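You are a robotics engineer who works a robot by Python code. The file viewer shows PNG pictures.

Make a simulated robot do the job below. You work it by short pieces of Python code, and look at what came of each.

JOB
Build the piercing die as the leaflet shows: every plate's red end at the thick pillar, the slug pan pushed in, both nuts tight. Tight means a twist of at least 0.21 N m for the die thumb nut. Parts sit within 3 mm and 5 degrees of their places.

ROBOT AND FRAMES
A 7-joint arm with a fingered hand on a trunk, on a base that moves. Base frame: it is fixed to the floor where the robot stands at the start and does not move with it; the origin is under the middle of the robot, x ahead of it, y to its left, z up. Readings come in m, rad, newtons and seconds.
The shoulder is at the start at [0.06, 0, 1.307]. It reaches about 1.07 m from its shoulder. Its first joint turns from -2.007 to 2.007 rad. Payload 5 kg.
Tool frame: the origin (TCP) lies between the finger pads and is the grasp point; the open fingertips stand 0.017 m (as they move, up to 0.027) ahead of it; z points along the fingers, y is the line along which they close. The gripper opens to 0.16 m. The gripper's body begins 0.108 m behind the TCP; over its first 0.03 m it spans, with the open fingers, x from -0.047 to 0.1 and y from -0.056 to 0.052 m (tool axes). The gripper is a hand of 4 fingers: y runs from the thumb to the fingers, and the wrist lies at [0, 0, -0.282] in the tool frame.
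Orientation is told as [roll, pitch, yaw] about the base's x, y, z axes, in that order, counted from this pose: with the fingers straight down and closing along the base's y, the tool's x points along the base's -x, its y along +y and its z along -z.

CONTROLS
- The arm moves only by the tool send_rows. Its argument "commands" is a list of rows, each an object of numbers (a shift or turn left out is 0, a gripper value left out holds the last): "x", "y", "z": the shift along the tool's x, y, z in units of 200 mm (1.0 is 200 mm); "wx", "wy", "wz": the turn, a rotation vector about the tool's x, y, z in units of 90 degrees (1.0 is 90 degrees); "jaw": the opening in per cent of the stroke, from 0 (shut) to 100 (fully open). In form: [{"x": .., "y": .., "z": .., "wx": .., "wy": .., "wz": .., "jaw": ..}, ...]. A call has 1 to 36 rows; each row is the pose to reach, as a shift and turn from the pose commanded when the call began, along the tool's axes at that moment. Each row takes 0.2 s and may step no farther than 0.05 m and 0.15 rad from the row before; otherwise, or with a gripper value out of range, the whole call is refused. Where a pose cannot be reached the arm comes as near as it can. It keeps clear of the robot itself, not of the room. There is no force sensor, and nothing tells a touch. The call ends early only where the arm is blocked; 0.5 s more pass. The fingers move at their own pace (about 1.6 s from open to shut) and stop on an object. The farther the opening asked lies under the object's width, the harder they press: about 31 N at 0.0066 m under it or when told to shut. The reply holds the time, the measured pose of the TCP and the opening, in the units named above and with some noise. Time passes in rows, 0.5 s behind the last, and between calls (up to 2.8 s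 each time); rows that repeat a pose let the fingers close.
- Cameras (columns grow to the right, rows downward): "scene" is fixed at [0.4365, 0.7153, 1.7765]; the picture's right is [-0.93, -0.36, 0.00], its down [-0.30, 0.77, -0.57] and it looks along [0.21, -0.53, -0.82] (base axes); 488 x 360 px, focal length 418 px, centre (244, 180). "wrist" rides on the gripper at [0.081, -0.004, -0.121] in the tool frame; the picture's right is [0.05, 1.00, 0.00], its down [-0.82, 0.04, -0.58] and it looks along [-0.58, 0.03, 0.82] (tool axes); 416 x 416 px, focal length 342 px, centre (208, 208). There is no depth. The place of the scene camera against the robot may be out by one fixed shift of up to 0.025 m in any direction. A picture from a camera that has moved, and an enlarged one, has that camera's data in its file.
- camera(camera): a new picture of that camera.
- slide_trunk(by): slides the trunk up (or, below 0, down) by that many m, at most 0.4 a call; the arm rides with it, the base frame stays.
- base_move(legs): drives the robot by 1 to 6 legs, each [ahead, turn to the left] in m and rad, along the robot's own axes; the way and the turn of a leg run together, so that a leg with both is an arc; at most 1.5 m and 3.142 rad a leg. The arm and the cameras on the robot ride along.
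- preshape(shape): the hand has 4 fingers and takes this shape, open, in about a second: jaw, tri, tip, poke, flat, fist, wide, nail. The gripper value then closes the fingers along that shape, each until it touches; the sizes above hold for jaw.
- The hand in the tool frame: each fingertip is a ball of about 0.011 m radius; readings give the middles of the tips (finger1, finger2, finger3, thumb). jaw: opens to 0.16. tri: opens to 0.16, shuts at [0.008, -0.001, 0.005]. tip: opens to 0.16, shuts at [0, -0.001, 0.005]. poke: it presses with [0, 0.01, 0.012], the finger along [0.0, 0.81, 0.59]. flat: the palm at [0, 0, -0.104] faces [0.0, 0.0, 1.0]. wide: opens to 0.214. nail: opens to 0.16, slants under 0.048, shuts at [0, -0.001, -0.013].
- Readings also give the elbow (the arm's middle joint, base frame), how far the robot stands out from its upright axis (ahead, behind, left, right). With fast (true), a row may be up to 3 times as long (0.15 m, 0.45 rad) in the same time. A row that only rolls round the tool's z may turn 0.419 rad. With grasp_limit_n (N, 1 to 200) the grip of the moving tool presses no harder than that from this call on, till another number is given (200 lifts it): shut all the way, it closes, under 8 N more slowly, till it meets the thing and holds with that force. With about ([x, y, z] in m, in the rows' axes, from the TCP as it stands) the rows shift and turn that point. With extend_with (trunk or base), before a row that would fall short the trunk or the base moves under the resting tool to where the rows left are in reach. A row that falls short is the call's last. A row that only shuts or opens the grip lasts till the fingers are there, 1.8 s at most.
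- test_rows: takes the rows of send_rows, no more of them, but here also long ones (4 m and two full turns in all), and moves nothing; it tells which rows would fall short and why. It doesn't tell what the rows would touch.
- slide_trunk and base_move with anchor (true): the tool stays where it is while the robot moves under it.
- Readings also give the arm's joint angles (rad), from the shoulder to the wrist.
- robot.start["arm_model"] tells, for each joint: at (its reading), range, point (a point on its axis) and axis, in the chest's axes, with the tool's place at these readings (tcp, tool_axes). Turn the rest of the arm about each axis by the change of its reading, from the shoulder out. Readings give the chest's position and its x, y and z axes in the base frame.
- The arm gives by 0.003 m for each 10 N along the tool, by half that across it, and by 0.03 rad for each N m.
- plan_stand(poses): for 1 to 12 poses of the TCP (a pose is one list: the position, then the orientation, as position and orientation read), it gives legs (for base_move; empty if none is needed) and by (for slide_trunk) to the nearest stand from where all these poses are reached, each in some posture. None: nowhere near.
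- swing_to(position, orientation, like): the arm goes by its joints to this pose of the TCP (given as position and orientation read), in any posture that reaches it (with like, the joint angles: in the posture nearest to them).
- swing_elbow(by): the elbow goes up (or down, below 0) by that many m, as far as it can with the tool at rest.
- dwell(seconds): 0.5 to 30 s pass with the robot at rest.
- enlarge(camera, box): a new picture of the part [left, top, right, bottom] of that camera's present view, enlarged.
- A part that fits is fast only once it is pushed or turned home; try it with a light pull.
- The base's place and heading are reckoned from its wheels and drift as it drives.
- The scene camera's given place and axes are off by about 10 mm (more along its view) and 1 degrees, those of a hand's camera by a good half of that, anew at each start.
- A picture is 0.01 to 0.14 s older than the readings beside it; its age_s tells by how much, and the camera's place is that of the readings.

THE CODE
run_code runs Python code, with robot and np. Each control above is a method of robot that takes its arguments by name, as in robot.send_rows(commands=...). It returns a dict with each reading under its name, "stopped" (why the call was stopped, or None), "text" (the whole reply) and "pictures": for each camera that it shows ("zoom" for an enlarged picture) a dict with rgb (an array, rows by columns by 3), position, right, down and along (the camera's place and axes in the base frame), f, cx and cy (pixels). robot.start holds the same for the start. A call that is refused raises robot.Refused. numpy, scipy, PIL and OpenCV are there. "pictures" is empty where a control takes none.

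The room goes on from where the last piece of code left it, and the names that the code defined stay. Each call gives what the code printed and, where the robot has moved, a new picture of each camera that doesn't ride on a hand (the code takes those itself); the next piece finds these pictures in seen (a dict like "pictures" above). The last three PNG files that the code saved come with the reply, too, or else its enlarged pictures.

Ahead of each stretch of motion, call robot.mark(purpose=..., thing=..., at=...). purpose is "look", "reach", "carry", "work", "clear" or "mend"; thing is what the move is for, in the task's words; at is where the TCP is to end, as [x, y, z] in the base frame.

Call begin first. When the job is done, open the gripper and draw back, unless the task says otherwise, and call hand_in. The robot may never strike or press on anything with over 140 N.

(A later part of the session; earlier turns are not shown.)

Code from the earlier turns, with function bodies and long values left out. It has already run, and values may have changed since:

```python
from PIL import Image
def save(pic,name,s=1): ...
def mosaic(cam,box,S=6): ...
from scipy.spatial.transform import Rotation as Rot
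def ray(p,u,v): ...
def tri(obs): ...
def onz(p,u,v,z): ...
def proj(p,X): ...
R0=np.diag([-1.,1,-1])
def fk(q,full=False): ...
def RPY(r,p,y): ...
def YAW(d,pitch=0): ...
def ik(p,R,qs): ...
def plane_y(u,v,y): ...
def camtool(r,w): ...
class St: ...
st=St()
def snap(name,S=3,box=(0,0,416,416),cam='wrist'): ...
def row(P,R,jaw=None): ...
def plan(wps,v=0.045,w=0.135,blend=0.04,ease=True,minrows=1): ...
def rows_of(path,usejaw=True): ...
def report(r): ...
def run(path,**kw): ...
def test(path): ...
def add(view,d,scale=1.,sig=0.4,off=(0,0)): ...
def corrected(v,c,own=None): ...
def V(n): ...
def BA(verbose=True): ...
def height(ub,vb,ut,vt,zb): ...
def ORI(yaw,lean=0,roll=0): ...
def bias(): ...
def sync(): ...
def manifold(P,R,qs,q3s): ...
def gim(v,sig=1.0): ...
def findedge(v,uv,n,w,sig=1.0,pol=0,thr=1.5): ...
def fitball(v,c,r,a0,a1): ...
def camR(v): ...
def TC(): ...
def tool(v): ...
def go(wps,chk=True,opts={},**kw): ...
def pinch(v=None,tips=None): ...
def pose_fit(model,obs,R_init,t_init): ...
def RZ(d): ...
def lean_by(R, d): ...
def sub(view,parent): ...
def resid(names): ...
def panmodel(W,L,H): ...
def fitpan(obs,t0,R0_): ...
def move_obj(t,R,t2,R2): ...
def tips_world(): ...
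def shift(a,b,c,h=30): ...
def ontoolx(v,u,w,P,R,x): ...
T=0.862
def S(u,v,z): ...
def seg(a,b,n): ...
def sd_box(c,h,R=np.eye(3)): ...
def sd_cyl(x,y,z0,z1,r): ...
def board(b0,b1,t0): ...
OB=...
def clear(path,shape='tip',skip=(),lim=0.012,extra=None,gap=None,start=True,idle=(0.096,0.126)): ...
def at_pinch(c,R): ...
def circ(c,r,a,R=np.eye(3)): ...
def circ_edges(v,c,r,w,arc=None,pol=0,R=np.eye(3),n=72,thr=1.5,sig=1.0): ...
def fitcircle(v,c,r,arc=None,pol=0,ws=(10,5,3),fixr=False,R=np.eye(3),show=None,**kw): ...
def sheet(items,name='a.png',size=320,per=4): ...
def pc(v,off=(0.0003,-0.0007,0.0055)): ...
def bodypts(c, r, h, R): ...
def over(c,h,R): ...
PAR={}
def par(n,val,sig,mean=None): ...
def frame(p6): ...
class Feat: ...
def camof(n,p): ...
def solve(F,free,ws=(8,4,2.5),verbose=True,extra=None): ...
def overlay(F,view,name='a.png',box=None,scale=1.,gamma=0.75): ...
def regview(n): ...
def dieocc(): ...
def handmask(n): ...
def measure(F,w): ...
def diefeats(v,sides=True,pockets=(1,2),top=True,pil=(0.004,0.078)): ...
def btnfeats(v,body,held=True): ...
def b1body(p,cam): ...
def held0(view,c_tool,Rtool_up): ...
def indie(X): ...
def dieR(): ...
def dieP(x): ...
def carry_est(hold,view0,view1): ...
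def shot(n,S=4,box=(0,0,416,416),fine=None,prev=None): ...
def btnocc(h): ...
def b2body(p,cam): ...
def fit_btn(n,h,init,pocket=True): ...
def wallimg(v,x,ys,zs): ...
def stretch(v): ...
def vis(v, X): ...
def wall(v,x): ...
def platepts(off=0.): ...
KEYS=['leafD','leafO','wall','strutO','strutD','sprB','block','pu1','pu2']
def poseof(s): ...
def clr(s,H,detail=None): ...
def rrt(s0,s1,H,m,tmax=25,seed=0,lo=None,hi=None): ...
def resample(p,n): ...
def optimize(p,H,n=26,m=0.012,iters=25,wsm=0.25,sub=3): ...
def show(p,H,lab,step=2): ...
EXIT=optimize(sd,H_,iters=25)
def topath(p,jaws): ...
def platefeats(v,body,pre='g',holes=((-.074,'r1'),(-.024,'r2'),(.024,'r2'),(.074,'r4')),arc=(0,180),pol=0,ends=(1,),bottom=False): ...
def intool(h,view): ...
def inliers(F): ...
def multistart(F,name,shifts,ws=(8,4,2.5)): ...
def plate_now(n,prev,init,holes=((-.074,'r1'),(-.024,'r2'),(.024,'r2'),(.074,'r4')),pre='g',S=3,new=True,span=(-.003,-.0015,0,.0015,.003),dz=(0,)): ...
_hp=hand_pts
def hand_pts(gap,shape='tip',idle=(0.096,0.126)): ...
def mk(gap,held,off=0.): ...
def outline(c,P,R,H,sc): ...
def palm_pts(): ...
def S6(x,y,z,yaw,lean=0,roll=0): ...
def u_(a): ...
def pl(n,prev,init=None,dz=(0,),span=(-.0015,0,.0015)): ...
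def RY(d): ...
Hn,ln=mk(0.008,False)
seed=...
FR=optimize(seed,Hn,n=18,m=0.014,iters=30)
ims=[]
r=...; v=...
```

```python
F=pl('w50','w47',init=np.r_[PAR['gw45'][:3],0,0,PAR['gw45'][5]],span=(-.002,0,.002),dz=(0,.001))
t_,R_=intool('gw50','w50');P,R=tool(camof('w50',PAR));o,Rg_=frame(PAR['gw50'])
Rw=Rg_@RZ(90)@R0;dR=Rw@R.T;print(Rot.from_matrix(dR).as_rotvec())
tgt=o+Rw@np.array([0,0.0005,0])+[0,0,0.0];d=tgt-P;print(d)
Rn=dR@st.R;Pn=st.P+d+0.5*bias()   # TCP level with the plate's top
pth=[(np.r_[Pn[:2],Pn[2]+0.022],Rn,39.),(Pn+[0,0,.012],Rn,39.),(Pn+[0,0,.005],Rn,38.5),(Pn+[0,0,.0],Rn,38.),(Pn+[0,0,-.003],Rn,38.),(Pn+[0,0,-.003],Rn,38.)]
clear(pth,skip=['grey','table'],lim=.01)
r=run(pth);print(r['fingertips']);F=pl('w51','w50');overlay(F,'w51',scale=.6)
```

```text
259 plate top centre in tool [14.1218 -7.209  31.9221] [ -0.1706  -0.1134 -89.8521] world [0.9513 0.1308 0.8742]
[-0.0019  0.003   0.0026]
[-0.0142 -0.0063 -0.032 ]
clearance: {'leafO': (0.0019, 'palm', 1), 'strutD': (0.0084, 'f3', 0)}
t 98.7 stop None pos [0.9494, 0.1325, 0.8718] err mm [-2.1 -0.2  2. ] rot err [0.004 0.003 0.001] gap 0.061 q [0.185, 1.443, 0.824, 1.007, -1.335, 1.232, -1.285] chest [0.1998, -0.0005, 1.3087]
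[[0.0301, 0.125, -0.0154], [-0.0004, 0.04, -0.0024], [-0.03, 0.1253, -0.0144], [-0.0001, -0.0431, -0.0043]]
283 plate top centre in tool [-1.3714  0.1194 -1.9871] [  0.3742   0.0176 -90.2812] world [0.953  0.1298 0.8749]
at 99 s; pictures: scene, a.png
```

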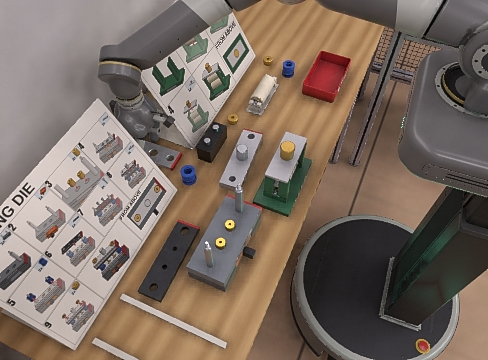

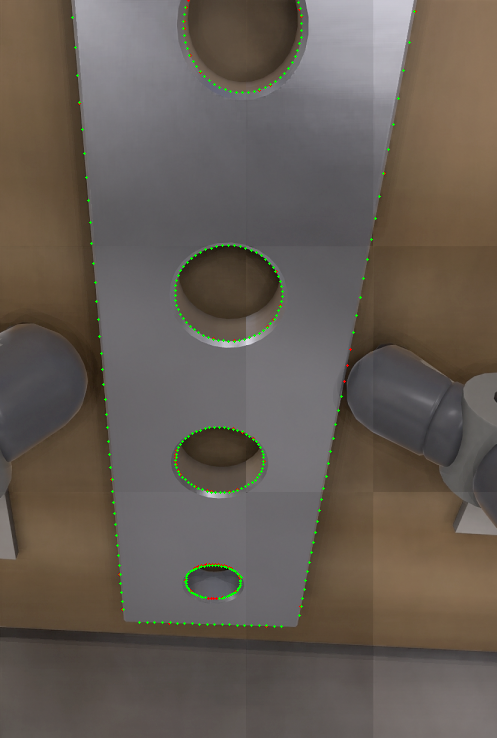

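```python
P0=st.P.copy();Rn=Rot.from_euler('x',0.3,degrees=True).as_matrix()@st.R
r=run([(P0+[0,0,-.003],Rn,38.),(P0+[0,0,-.005],Rn,38.),(P0+[0,0,-.007],Rn,0.),(P0+[0,0,-.008],Rn,0.),(P0+[0,0,-.008],Rn,0.),(P0+[0,0,-.008],Rn,0.),(P0+[0,0,-.008],Rn,0.)],grasp_limit_n=200);print(r['fingertips'])
shot('w52',S=3,prev='w51');F=plate_now('w52','w51',PAR['gw51'].copy(),new=False,span=(-.0015,0,.0015),dz=(0,.002));overlay(F,'w52',box=(0,200,1248,1100),scale=.7)
```

```text
t 100.6 stop None pos [0.9517, 0.1325, 0.8668] err mm [ 0.2 -0.2  5. ] rot err [ 0.003 -0.002  0.001] gap 0.0511 q [0.18, 1.454, 0.822, 0.995, -1.332, 1.225, -1.288] chest [0.1998, -0.0005, 1.3088]
[[0.0301, 0.1117, -0.0055], [0.0002, 0.0339, -0.009], [-0.0302, 0.1118, -0.005], [0.0001, -0.0372, -0.0106]]
258 plate top centre in tool [-0.1949 -1.8515 -8.2199] [  0.1612   4.114  -90.2765] world [0.9524 0.1302 0.8761]
at 101 s; pictures: scene, a.png
```

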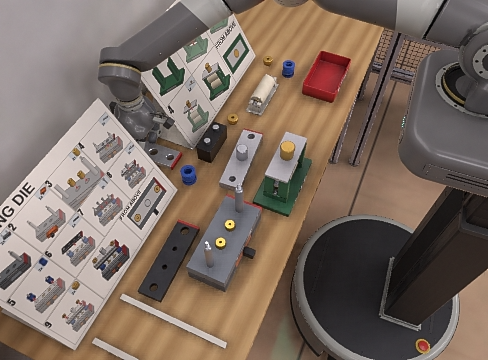

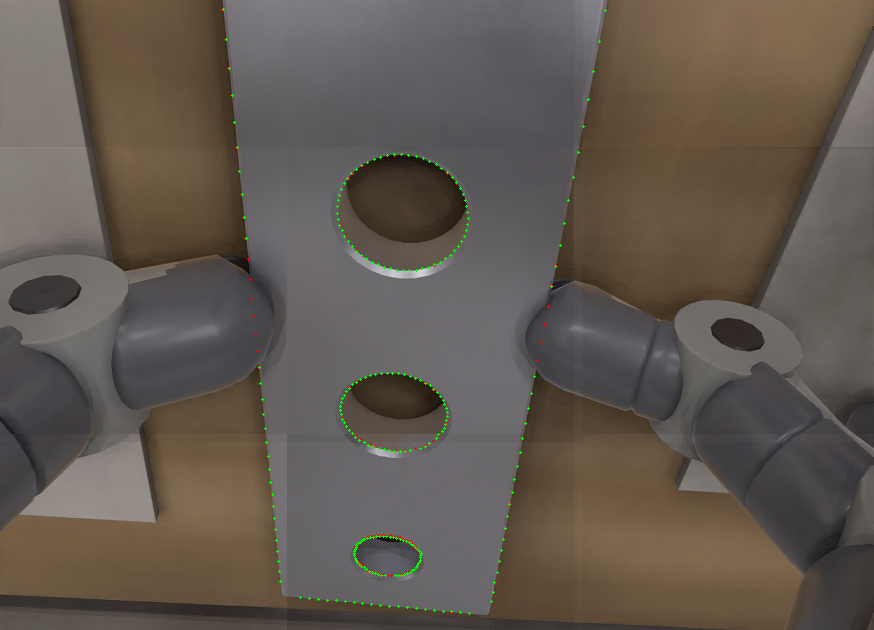

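```python
v=snap('w52b',S=6,box=(30,165,150,270));v['shot']='w52';a=(255*(v['rgb']/255.)**0.55).astype(np.uint8)
v=snap('w52c',S=6,box=(235,185,355,290));v['shot']='w52';b=(255*(v['rgb']/255.)**0.55).astype(np.uint8)
Image.fromarray(np.hstack([a,b])).save('b.png')
s=snap('s52',S=6,box=(125,120,185,175),cam='scene');Image.fromarray((255*(s['rgb']/255.)**0.7).astype(np.uint8)).resize((900,825),Image.LANCZOS).save('a.png')
```

```text
at 101 s; pictures: b.png, a.png
```

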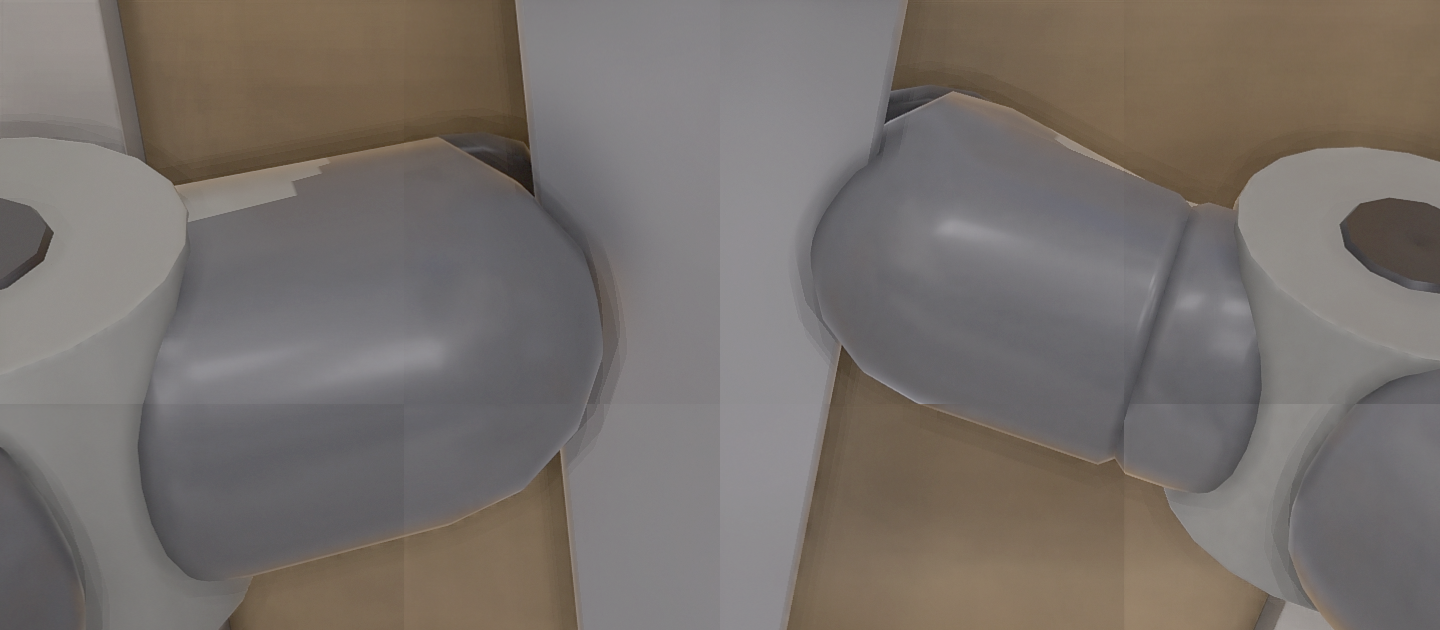

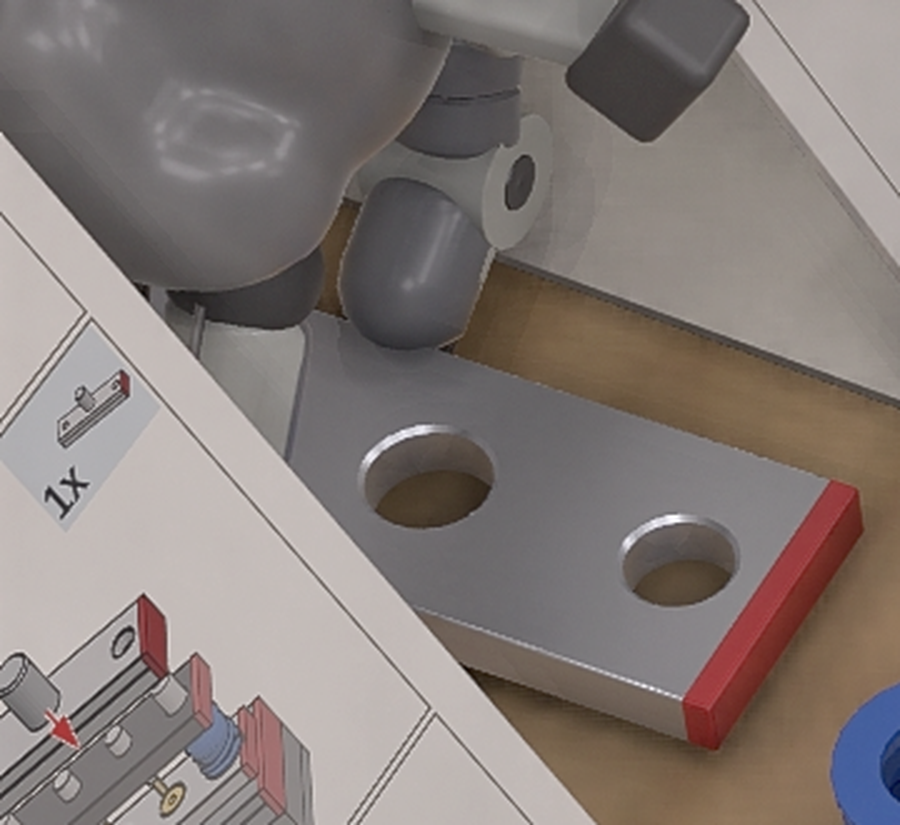

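```python
prev='w52';P0=st.P.copy();RB=st.R.copy()
def roll_of(n): return Rot.from_matrix(R0@intool('g'+n,n)[1]).as_euler('xyz',degrees=True)[1]
for i,z in enumerate((.005,.0075,.010,.013)):
    r=run([(P0+[0,0,z],RB,0.)]*2);n='w%d'%(53+i)
    shot(n,S=3,prev=prev,box=(70,0,346,410));F=plate_now(n,prev,carry_est('g'+prev,prev,n),new=False,span=(-.001,.001),dz=(0,-.002));prev=n
    if r['finger_gap']<0.047 or intool('g'+n,n)[0][2]>-0.005: break
print(r['fingertips']);overlay(F,n,scale=.6)
```

```text
t 101.4 stop None pos [0.9512, 0.1319, 0.8705] err mm [-0.3 -0.8  3.7] rot err [ 0.006 -0.    -0.   ] gap 0.0511 q [0.185, 1.447, 0.824, 1.002, -1.328, 1.229, -1.29] chest [0.1999, -0.0004, 1.3089]
242 plate top centre in tool [-0.1962 -2.7941 -6.658 ] [  0.1212   8.641  -90.1974] world [0.9521 0.1288 0.8781]
t 102.0 stop None pos [0.9511, 0.1323, 0.871] err mm [-0.4 -0.4  1.7] rot err [ 0.012 -0.001  0.001] gap 0.0511 q [0.19, 1.445, 0.827, 1.007, -1.325, 1.223, -1.29] chest [0.2003, -0.0003, 1.3087]
246 plate top centre in tool [-0.1938 -3.3041 -6.4988] [  0.1544   9.015  -90.145 ] world [0.9513 0.1295 0.8788]
t 102.5 stop None pos [0.9509, 0.1325, 0.8719] err mm [-0.6 -0.2  0.1] rot err [0.012 0.001 0.001] gap 0.0512 q [0.192, 1.442, 0.827, 1.011, -1.323, 1.225, -1.292] chest [0.2006, -0.0007, 1.3085]
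244 plate top centre in tool [-0.1823 -3.4543 -6.2446] [  0.2585   9.4378 -90.0792] world [0.9515 0.1282 0.8784]
t 103.2 stop None pos [0.951, 0.1326, 0.872] err mm [-0.5 -0.1 -2.8] rot err [0.014 0.004 0.002] gap 0.0515 q [0.192, 1.44, 0.827, 1.009, -1.321, 1.227, -1.297] chest [0.2007, -0.0008, 1.3086]
241 plate top centre in tool [-0.1705 -3.4618 -5.633 ] [  0.3345   9.8203 -89.9791] world [0.9526 0.1282 0.8798]
[[0.0291, 0.0995, 0.0019], [0.0001, 0.0333, -0.0091], [-0.0299, 0.1022, 0.0017], [0.0, -0.0362, -0.009]]
at 103 s; pictures: scene, a.png
```

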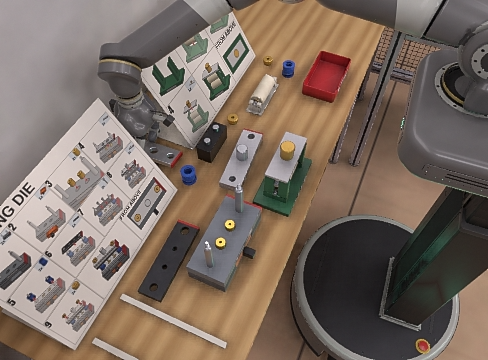

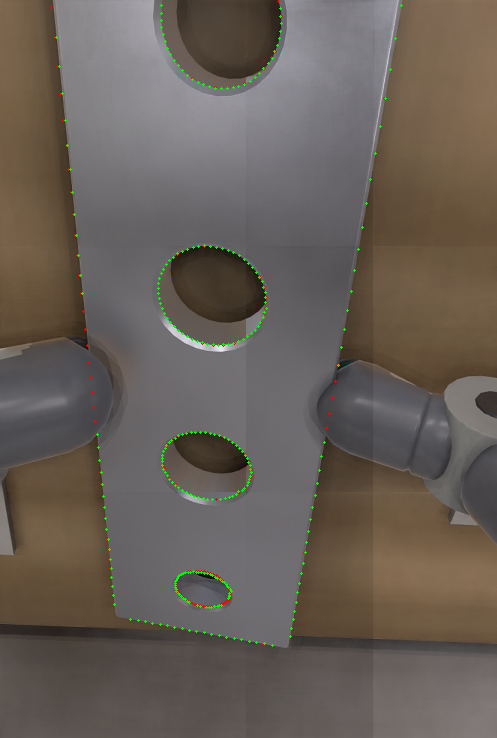

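```python
s=snap('s56',S=6,box=(80,40,200,180),cam='scene');Image.fromarray((255*(s['rgb']/255.)**0.7).astype(np.uint8)).resize((960,1120),Image.LANCZOS).save('a.png')
P,R=tool(camof('w56',PAR));print(P);clear([(P,R,33)],start=False,skip=['grey','table'],lim=.03,idle=(.1,))
```

```text
[0.9524 0.1318 0.8742]
clearance: {'leafD': (0.0266, 'wrist', 1), 'leafO': (0.0023, 'palm', 1)}
at 103 s; pictures: a.png
```

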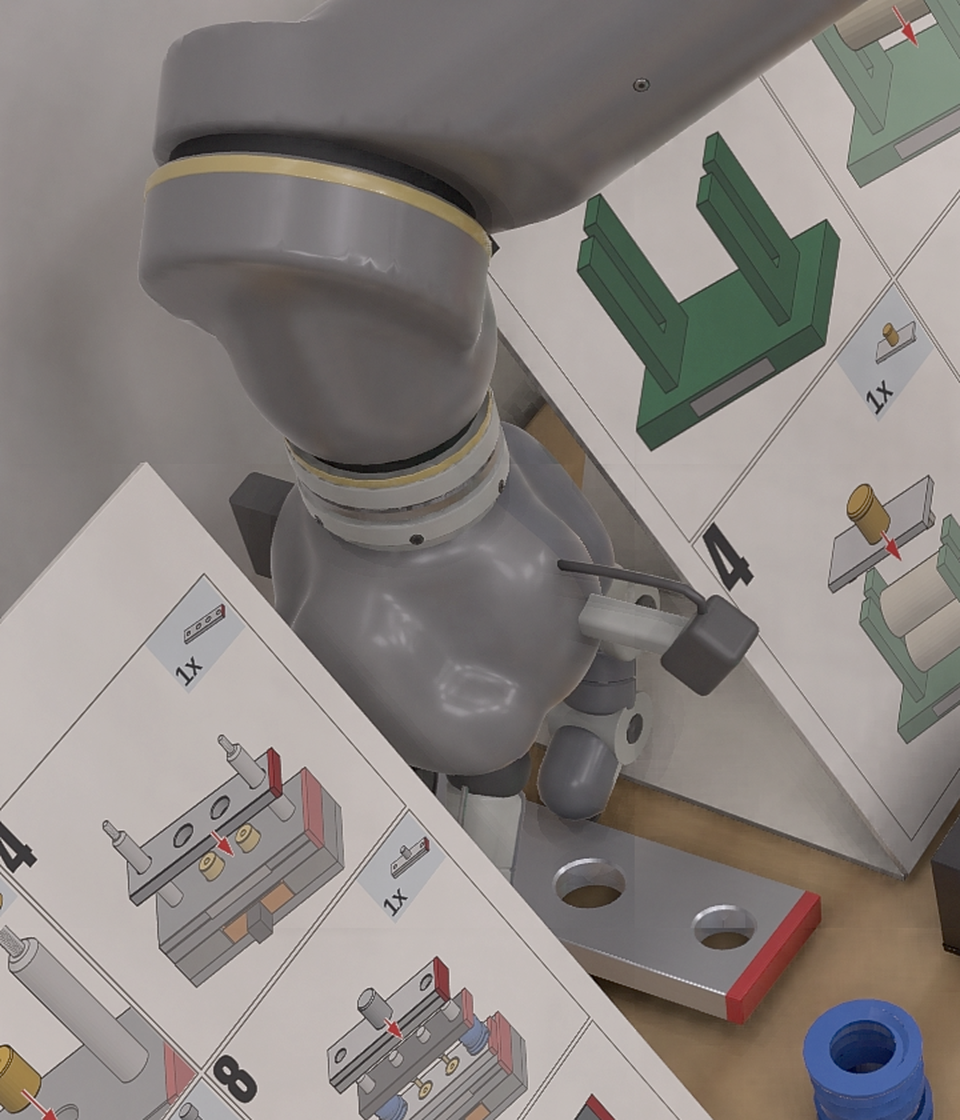

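```python
import inspect
print(st.P, st.jaw)
print({k:v for k,v in st.r.items() if k not in ('text','pictures')})
r=robot.camera(camera='wrist')
from PIL import Image
Image.fromarray(r['pictures']['wrist']['rgb']).resize((832,832),Image.LANCZOS).save('w.png')
r=robot.camera(camera='scene')
Image.fromarray(r['pictures']['scene']['rgb']).resize((976,720),Image.LANCZOS).save('s.png')
print(r['text'])
```

```text
[0.9515 0.1327 0.8748] 0.0
{'stopped': None, 't': 103.2, 'position': [0.951, 0.1326, 0.872], 'orientation': [0.017, 0.007, -0.013], 'finger_gap': 0.0515, 'shape': 'nail', 'fingertips': [[0.0291, 0.0995, 0.0019], [0.0001, 0.0333, -0.0091], [-0.0299, 0.1022, 0.0017], [0.0, -0.0362, -0.009]], 'joint angles': [0.192, 1.44, 0.827, 1.009, -1.321, 1.227, -1.297], 'elbow': [0.6451, -0.0469, 1.3325], "joints allow a turn about the tool's z of": [4.363, -1.745], 'trunk travel left (down, up)': [-0.916, 0.074], 'robot x, y, heading': [0.2017, 0.0019, -0.0], 'stands out': [0.809, 0.302, 0.345, 0.345], 'chest position': [0.2007, -0.0008, 1.3086], 'chest axes': [[1.0, -0.0004, -0.0005], [0.0004, 1.0, -0.0003], [0.0005, 0.0003, 1.0]]}
taken
at 103 s; pictures: w.png, s.png
```

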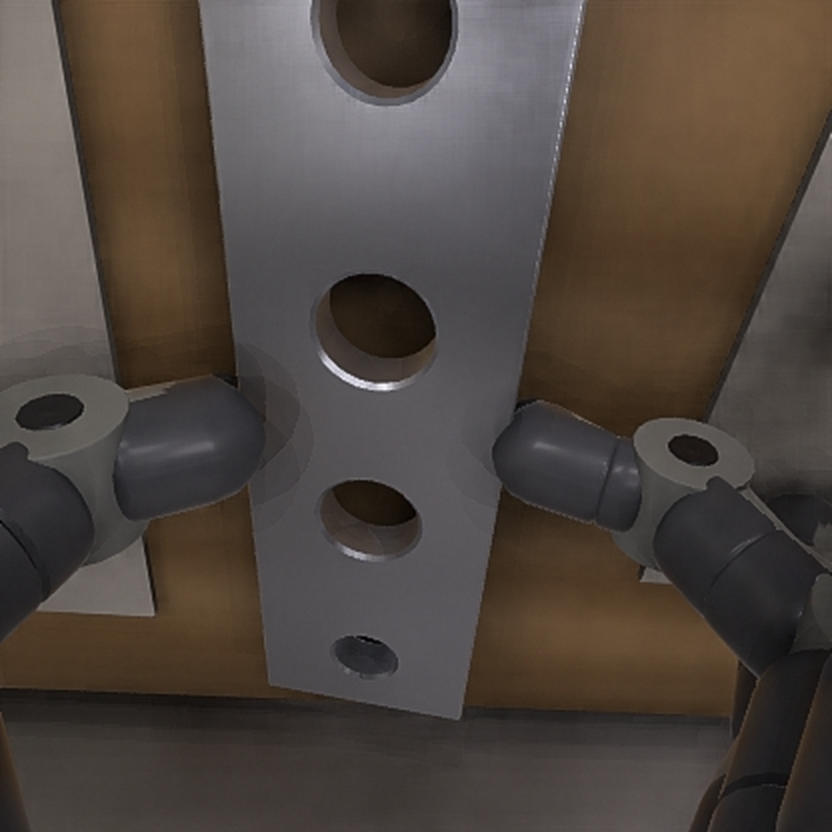

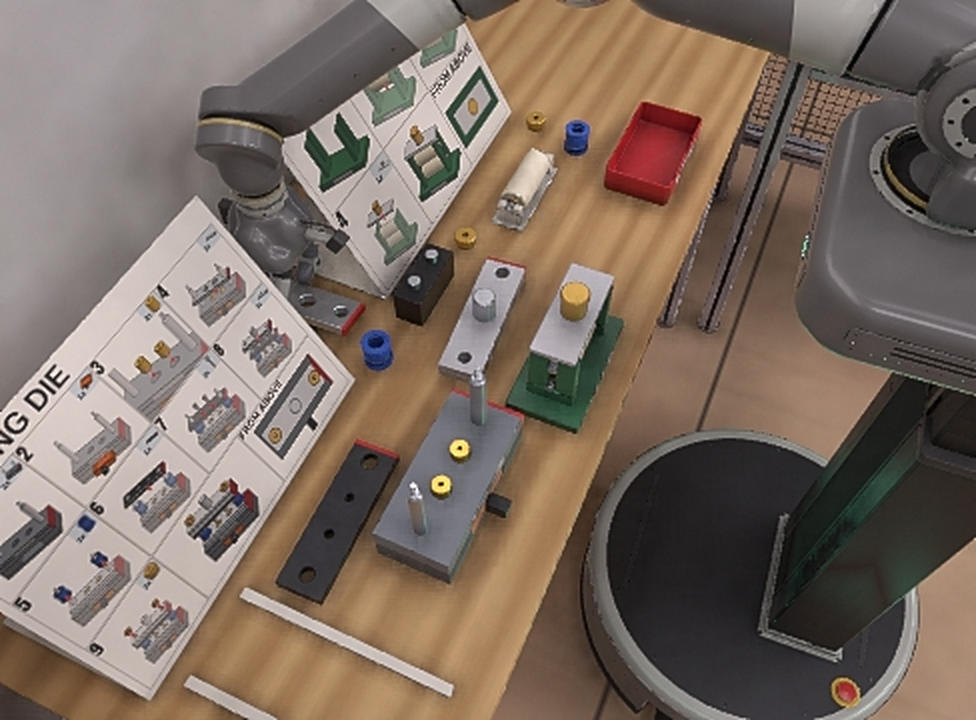

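```python
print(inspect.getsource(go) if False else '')
Pn=st.P+np.array([0,0.001,0.005])
robot.mark(purpose='carry',thing='grey plate',at=Pn.tolist())
go([(Pn,st.R,0)],v=0.003)
print(st.r['position'],st.r['orientation'],st.r['finger_gap'],st.r['fingertips'])
pl('w57','w56')
```

```text
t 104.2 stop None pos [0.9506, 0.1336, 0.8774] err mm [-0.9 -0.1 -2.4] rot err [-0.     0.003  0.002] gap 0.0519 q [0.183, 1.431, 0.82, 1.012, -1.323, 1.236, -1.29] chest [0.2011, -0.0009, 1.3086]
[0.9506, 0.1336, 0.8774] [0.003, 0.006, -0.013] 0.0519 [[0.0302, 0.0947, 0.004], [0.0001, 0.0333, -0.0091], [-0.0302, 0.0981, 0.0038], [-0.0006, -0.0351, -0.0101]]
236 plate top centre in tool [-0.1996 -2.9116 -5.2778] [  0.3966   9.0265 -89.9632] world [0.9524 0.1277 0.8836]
at 104 s; pictures: scene, 1207_zoom.png, 1208_zoom.png, 1209_zoom.png
```

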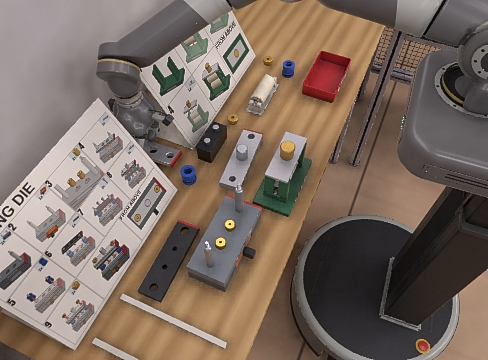

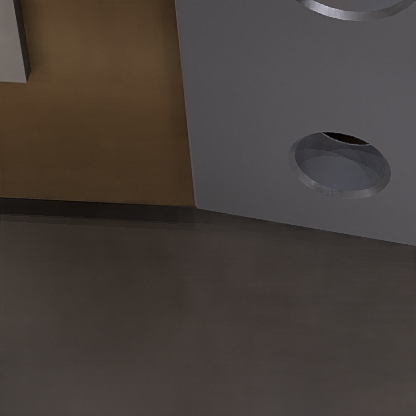

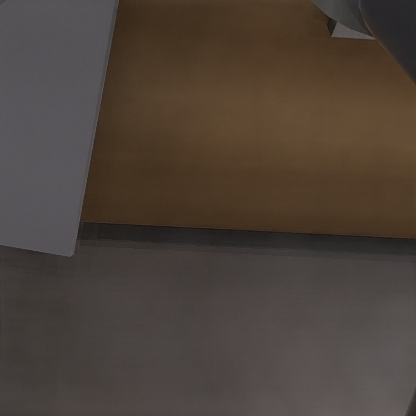

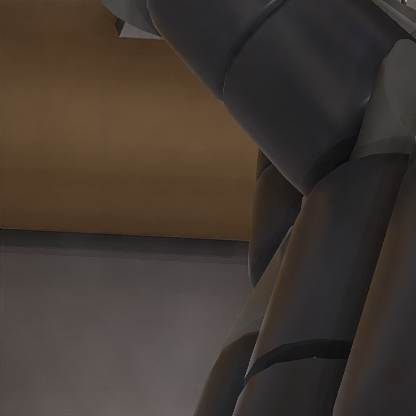

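```python
Image.new('RGB',(8,8)).save('z.png')
print(list(OB.keys()))
print(np.round(EXIT,4))
```

```text
['table', 'die', 'pil1', 'stud1', 'pil2', 'stud2', 'handle', 'black', 'strip', 'oiler', 'oilbase', 'oilknob', 'top', 'shank', 'block', 'pu1', 'pu2', 'sprB', 'sprA', 'nutA', 'nutB', 'roller', 'tray', 'grey', 'leafD', 'leafO', 'btA', 'btB', 'wall', 'strutO', 'strutD']
[[ 0.9575  0.1407  0.879  -0.0016  0.      0.    ]
 [ 0.9595  0.1409  0.8943  0.0016 -0.0007 -0.    ]
 [ 0.9617  0.1409  0.9096  0.005  -0.0015  0.    ]
 [ 0.964   0.1408  0.9248  0.0087 -0.0024  0.0001]
 [ 0.9665  0.1406  0.9398  0.0127 -0.0035  0.0002]
 [ 0.9692  0.1401  0.9547  0.0171 -0.0047  0.0007]
 [ 0.9718  0.1394  0.9694  0.0217 -0.006   0.0016]
 [ 0.9743  0.1387  0.9841  0.0263 -0.0071  0.0032]
 [ 0.9764  0.1381  0.999   0.0308 -0.0077  0.0053]
 [ 0.9781  0.1377  1.014   0.035  -0.0079  0.0078]
 [ 0.9795  0.1368  1.0292  0.0393 -0.0074  0.0103]
 [ 0.9802  0.1353  1.045   0.0433 -0.0063  0.0123]
 [ 0.9803  0.1339  1.0611  0.0468 -0.0053  0.013 ]
 [ 0.9806  0.1329  1.0769  0.0507 -0.005   0.0123]
 [ 0.9814  0.1323  1.092   0.0549 -0.0051  0.0106]
 [ 0.9813  0.1318  1.1061  0.0588 -0.005   0.0084]
 [ 0.9773  0.131   1.1186  0.0616 -0.0043  0.0062]
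 [ 0.9691  0.1303  1.1288  0.0637 -0.0033  0.0043]
 [ 0.9577  0.1297  1.1369  0.0653 -0.0022  0.0028]
 [ 0.9442  0.1297  1.1429  0.0668 -0.0013  0.0019]
 [ 0.9294  0.1302  1.147   0.0685 -0.0005  0.0014]
 [ 0.9138  0.1313  1.1495  0.0704 -0.      0.001 ]
 [ 0.8979  0.133   1.1505  0.0726  0.0002  0.0008]
 [ 0.8819  0.1352  1.1508  0.075   0.0002  0.0005]
 [ 0.866   0.1375  1.1505  0.0775  0.0001  0.0003]
 [ 0.85    0.14    1.15    0.08    0.      0.    ]]
at 104 s; pictures: z.png
```

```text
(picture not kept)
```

```python
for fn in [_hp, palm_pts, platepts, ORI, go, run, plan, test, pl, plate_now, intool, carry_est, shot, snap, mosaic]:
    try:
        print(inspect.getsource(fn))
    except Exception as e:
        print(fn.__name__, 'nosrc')
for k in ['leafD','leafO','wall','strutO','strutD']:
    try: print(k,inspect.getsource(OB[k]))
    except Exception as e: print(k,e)
print(KEYS)
r=robot.enlarge(camera='scene',box=[90,70,200,180])
Image.fromarray(r['pictures']['zoom']['rgb']).resize((900,900),Image.LANCZOS).save('s.png')
r=robot.camera(camera='wrist')
Image.fromarray(r['pictures']['wrist']['rgb']).resize((832,832),Image.LANCZOS).save('w.png')
```

```text
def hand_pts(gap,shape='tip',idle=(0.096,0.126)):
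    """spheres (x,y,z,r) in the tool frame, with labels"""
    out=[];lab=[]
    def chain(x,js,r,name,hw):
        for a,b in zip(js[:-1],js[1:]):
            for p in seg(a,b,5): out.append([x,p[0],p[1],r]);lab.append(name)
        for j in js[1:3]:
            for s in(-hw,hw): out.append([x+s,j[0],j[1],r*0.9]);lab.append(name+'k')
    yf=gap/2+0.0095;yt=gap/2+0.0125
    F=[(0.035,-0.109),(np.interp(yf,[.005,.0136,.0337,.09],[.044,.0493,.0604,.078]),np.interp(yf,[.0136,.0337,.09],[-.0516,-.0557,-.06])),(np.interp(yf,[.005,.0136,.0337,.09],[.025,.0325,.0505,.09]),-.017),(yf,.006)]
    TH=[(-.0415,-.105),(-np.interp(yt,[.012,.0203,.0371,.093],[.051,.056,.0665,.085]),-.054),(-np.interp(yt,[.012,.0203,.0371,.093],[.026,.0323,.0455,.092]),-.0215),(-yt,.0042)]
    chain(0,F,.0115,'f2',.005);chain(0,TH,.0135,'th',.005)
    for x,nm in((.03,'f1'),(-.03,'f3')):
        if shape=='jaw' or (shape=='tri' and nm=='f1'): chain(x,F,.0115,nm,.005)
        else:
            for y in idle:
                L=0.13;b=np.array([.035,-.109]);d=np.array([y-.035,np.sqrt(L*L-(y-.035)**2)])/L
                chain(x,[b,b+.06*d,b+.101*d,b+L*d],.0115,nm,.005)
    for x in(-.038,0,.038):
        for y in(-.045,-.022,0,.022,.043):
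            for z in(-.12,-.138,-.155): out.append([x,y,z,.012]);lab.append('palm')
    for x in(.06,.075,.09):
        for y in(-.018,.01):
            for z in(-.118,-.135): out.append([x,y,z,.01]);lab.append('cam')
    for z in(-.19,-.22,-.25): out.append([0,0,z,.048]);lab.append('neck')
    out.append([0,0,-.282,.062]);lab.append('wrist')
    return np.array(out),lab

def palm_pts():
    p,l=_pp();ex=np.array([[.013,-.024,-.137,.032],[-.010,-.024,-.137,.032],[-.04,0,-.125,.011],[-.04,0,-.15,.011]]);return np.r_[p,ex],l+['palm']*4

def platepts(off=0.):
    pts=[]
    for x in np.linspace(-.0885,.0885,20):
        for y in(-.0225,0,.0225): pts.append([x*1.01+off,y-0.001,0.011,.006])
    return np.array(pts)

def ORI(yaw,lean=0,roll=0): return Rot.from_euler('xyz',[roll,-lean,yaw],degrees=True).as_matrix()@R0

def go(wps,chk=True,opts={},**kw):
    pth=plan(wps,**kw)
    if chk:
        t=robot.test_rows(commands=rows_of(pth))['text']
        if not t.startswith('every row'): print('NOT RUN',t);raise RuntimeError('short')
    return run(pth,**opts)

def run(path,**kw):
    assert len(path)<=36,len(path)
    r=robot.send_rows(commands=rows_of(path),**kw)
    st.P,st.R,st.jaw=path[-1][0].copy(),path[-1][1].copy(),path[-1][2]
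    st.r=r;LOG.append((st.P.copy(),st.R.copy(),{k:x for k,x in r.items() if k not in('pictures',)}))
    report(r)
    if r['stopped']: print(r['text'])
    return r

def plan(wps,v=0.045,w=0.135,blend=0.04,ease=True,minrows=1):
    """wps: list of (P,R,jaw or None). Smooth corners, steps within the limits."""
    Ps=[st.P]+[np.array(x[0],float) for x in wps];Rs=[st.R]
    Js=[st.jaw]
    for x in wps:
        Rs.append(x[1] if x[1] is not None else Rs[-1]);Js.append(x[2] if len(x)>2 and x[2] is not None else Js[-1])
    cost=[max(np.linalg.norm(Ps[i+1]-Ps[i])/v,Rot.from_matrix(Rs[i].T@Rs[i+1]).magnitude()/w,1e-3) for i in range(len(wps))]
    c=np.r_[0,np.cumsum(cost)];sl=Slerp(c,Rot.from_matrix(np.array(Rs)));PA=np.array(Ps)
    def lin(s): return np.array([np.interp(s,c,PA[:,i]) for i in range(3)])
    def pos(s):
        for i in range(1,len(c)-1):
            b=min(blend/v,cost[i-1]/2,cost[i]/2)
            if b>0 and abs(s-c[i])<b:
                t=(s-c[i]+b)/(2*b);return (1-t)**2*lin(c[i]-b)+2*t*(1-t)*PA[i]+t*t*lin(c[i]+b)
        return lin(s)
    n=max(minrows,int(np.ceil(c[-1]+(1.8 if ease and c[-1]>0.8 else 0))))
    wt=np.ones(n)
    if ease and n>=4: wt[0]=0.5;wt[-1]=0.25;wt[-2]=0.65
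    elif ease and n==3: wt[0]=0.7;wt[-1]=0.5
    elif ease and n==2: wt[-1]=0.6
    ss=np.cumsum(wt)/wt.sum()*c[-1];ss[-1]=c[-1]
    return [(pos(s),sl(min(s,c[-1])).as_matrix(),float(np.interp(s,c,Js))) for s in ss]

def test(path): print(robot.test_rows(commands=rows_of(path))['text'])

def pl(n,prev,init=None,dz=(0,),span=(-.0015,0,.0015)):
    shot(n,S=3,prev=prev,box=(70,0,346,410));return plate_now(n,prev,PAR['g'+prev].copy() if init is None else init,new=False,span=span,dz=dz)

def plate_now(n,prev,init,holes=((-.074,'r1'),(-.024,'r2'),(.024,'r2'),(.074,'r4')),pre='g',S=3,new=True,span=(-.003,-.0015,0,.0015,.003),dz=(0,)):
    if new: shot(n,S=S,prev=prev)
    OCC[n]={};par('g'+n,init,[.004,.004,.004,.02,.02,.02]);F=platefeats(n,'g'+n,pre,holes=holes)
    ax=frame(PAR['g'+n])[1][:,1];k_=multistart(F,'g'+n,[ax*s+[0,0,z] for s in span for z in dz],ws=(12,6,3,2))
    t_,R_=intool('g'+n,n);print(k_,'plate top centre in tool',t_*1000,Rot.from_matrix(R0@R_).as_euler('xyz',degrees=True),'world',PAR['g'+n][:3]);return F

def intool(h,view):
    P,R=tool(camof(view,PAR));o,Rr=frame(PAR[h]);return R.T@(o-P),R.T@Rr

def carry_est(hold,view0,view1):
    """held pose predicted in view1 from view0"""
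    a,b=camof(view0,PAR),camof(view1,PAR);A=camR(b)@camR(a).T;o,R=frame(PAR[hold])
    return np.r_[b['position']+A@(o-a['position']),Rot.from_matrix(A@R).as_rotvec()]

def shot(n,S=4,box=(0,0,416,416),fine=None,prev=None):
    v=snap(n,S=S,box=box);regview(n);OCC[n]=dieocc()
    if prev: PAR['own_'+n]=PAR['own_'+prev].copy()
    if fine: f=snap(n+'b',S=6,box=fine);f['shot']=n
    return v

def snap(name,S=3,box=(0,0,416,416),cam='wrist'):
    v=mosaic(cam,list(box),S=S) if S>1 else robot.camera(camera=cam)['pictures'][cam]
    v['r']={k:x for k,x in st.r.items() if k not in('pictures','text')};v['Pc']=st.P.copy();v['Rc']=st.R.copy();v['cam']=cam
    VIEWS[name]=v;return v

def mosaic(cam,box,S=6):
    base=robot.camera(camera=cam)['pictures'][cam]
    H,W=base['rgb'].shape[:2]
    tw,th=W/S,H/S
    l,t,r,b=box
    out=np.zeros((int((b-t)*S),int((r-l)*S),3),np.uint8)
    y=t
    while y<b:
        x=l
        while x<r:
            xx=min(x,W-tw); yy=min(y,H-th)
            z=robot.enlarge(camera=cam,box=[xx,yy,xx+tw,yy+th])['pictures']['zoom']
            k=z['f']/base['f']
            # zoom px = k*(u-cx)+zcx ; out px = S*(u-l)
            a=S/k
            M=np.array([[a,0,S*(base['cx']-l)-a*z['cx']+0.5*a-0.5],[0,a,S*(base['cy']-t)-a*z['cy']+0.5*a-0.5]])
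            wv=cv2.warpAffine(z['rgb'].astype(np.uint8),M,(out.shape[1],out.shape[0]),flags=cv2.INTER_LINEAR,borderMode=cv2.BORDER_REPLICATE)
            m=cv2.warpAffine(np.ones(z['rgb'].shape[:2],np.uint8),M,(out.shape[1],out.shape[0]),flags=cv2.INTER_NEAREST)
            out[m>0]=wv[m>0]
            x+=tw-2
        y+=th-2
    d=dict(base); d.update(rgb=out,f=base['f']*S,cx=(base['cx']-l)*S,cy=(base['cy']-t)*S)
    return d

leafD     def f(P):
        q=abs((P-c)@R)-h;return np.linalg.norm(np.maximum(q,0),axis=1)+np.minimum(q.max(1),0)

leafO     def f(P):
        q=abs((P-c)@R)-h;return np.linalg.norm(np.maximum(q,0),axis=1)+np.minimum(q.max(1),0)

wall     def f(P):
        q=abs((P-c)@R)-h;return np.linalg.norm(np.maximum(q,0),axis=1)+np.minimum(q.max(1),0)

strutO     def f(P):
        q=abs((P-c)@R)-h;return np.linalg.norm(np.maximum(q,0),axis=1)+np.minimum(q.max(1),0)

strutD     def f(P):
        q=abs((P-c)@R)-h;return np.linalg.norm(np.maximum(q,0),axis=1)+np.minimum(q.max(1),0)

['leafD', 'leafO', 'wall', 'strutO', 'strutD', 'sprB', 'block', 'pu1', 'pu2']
at 104 s; pictures: s.png, w.png
```

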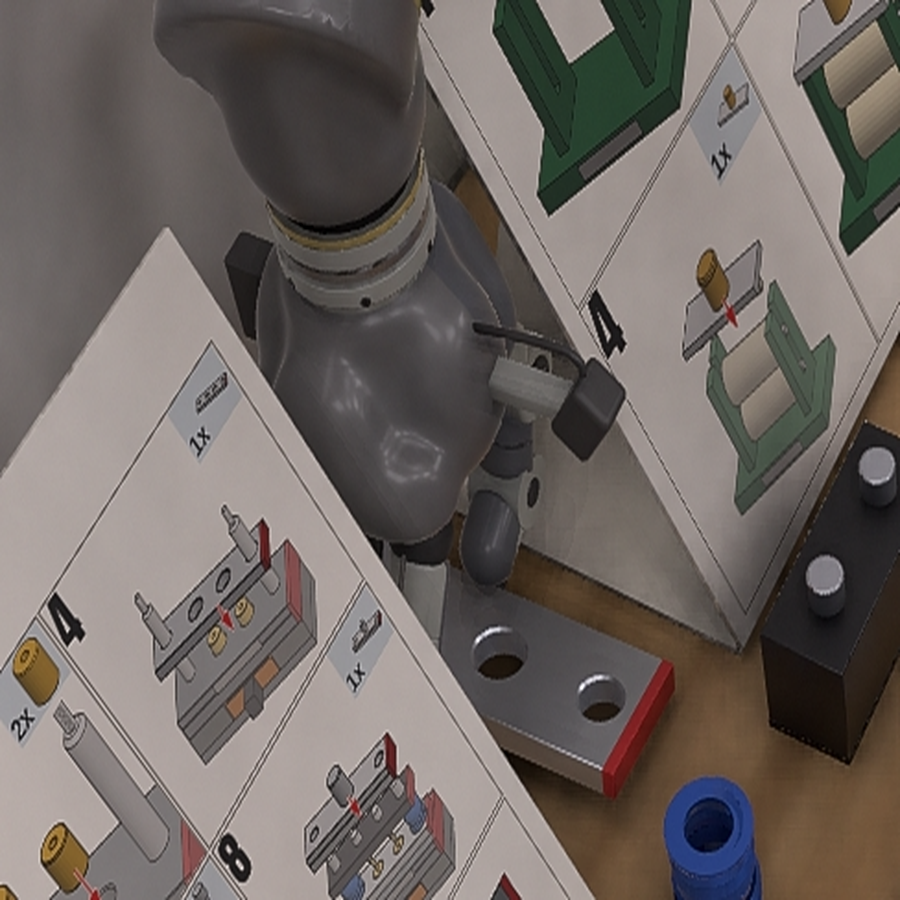

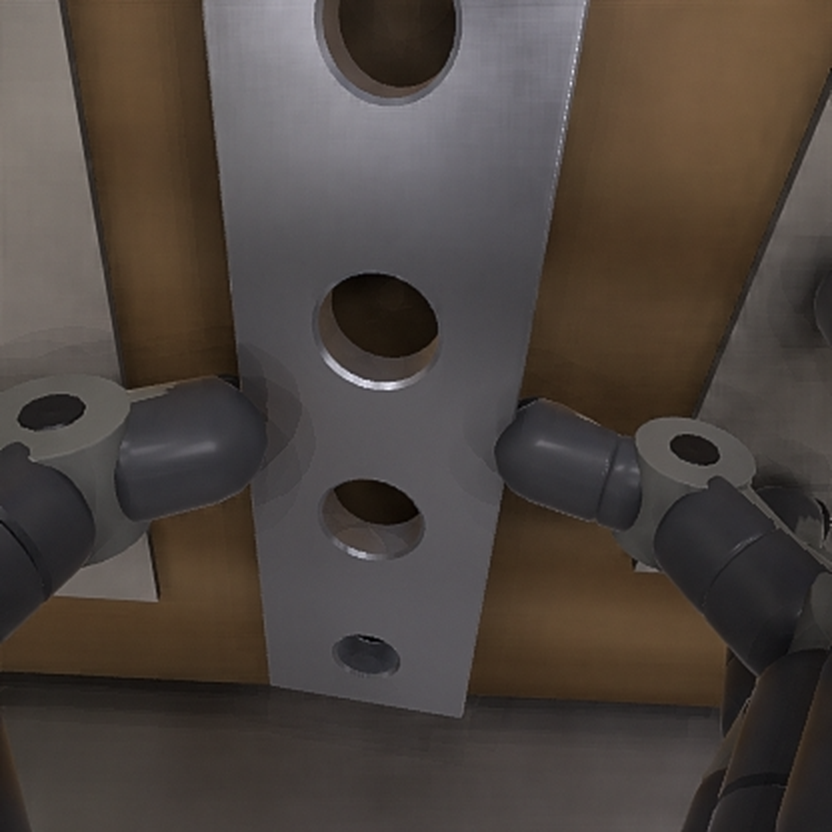

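```python
Image.new('RGB',(8,8)).save('z.png')
import time,heapq
def nailhand(held=True,hold='gw57',view='w57'):
    out=[];lab=[]
    def chain(x,js,r,name,hw):
        for a,b in zip(js[:-1],js[1:]):
            for p in seg(a,b,5): out.append([x,p[0],p[1],r]);lab.append(name)
        for j in js[1:3]:
            for s in(-hw,hw): out.append([x+s,j[0],j[1],r*0.9]);lab.append(name+'k')
    chain(0,[(.035,-.109),(.0752,-.0645),(.053,-.030),(.0333,-.009)],.0115,'f2',.005)
    chain(0,[(-.0415,-.105),(-.078,-.0615),(-.057,-.029),(-.035,-.010)],.0135,'th',.005)
    H,l=hand_pts(0.05,'tip',(0.092,0.099));kp=[x[:2] not in('f2','th') for x in l]
    H=np.r_[np.array(out),H[kp]];lab+= [x for x,k in zip(l,kp) if k]
    if held:
        t_,R_=intool(hold,view)
        pp=np.array([[x,y,-.006] for y in np.linspace(-.0895,.0895,20) for x in(-.0225,0,.0225)])
        H=np.r_[H,np.c_[t_+pp@R_.T,np.full(len(pp),.006)]];lab+=['held']*len(pp)
    return H,lab
HN,LN=nailhand()
s0=S6(0.9506,0.1336,0.8774,-1)
print(len(HN),clr(s0+[0,0,.001,0,0,0],HN,LN))
def bott(z,lean,roll,yaws=np.arange(-1,92,4.),H=HN):
    xs=np.arange(0.76,1.0,0.005);ys=np.arange(0.095,0.19,0.003)
    G=np.stack(np.meshgrid(xs,ys,[z],indexing='ij'),-1).reshape(-1,3);C=np.zeros((len(xs),len(ys),len(yaws)))
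    for k,yw in enumerate(yaws):
        R=ORI(yw,lean,roll);Wp=(G[:,None,:]+(H[:,:3]@R.T)[None]).reshape(-1,3)
        d=np.min([OB[n](Wp) for n in('leafD','leafO','wall','strutO','strutD')],0).reshape(len(G),-1)-H[:,3]
        C[:,:,k]=d.min(1).reshape(len(xs),len(ys))
    i0=np.abs(xs-0.955).argmin();k0=np.abs(yaws+1).argmin();j0=C[i0,:,k0].argmax()
    pq=[(-C[i0,j0,k0],0,(i0,j0,k0),None)];par_={}
    while pq:
        c,n,s,p=heapq.heappop(pq)
        if s in par_: continue
        par_[s]=p
        if s[0]==0: break
        for d in[(a,b,e) for a in(-1,0,1) for b in(-1,0,1) for e in(-1,0,1)]:
            q=(s[0]+d[0],s[1]+d[1],s[2]+d[2])
            if 0<=q[0]<len(xs) and 0<=q[1]<len(ys) and 0<=q[2]<len(yaws) and q not in par_: heapq.heappush(pq,(max(c,-C[q]),n+np.linalg.norm(d),q,s))
    pth=[]
    while s is not None: pth.append(S6(xs[s[0]],ys[s[1]],z,yaws[s[2]],lean,roll));s=par_[s]
    return -c,C[i0,j0,k0],np.array(pth[::-1])
BT={}
t0=time.time()
for z,lean,roll in[(0.945,0,0),(0.945,0,-8)]:
    BT[z,lean,roll]=bott(z,lean,roll);print(z,lean,roll,BT[z,lean,roll][:2],time.time()-t0)
```

```text
199 (np.float64(3.8), 'leafO', 'palm')
0.945 0 0 (np.float64(-0.0025388828771918987), np.float64(0.007525246774238563)) 9.090840816497803
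0.945 0 -8 (np.float64(0.002047166735106942), np.float64(0.004567061519591062)) 17.55339288711548
at 104 s; pictures: z.png
```

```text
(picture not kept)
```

```python
Image.new('RGB',(8,8)).save('z.png')
t0=time.time()
for z,lean,roll in[(0.945,-10,-8),(0.945,10,-8),(0.945,0,-16),(1.02,0,-8),(1.06,0,0),(1.06,0,-8),(1.09,0,0),(1.09,0,-8)]:
    BT[z,lean,roll]=bott(z,lean,roll,yaws=np.arange(-1,80,4.));print(z,lean,roll,np.round(BT[z,lean,roll][:2],4),round(time.time()-t0))
b=BT[0.945,0,-8][2]
for s in b[::3]: print((s/[1,1,1,.002,.002,.002]).round(3),clr(s,HN,LN))
```

```text
0.945 -10 -8 [-0.0056  0.0144] 9
0.945 10 -8 [-0.0026 -0.0026] 17
0.945 0 -16 [-0.0036  0.0003] 24
1.02 0 -8 [-0.0117 -0.0116] 34
1.06 0 0 [-0.012  -0.0117] 44
1.06 0 -8 [-0.011 -0.011] 52
1.09 0 0 [-0.0032  0.0009] 59
1.09 0 -8 [-0.0021 -0.0021] 66
[ 0.955  0.134  0.945 -1.     0.    -8.   ] (np.float64(4.6), 'leafD', 'palm')
[ 0.965  0.134  0.945 11.     0.    -8.   ] (np.float64(5.8), 'leafD', 'palm')
[ 0.975  0.137  0.945 23.     0.    -8.   ] (np.float64(5.5), 'wall', 'held')
[ 0.975  0.137  0.945 35.     0.    -8.   ] (np.float64(6.1), 'leafD', 'palm')
[ 0.975  0.137  0.945 47.     0.    -8.   ] (np.float64(5.7), 'leafD', 'palm')
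[ 0.975  0.137  0.945 59.     0.    -8.   ] (np.float64(6.0), 'leafD', 'palm')
[ 0.96   0.14   0.945 71.     0.    -8.   ] (np.float64(6.6), 'leafD', 'f3k')
[ 0.945  0.146  0.945 79.     0.    -8.   ] (np.float64(5.1), 'leafD', 'f3k')
[ 0.93   0.152  0.945 87.     0.    -8.   ] (np.float64(6.2), 'leafD', 'box')
[ 0.915  0.161  0.945 91.     0.    -8.   ] (np.float64(4.7), 'leafO', 'held')
[ 0.915  0.17   0.945 91.     0.    -8.   ] (np.float64(2.0), 'leafD', 'palm')
[ 0.9    0.176  0.945 83.     0.    -8.   ] (np.float64(5.0), 'leafO', 'held')
[ 0.89   0.179  0.945 71.     0.    -8.   ] (np.float64(2.2), 'leafO', 'held')
[ 0.88   0.173  0.945 59.     0.    -8.   ] (np.float64(5.2), 'leafD', 'held')
[ 0.865  0.164  0.945 47.     0.    -8.   ] (np.float64(5.5), 'leafD', 'held')
[ 0.85   0.161  0.945 35.     0.    -8.   ] (np.float64(5.7), 'leafD', 'held')
[ 0.835  0.161  0.945 23.     0.    -8.   ] (np.float64(8.2), 'leafD', 'held')
[ 0.82   0.161  0.945 15.     0.    -8.   ] (np.float64(11.0), 'leafD', 'held')
[ 0.805  0.161  0.945 15.     0.    -8.   ] (np.float64(7.3), 'leafD', 'held')
[ 0.79   0.161  0.945 15.     0.    -8.   ] (np.float64(3.3), 'leafD', 'held')
[ 0.775  0.161  0.945 15.     0.    -8.   ] (np.float64(3.9), 'leafD', 'held')
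[ 0.76   0.161  0.945 15.     0.    -8.   ] (np.float64(13.9), 'leafD', 'held')
at 104 s; pictures: z.png
```

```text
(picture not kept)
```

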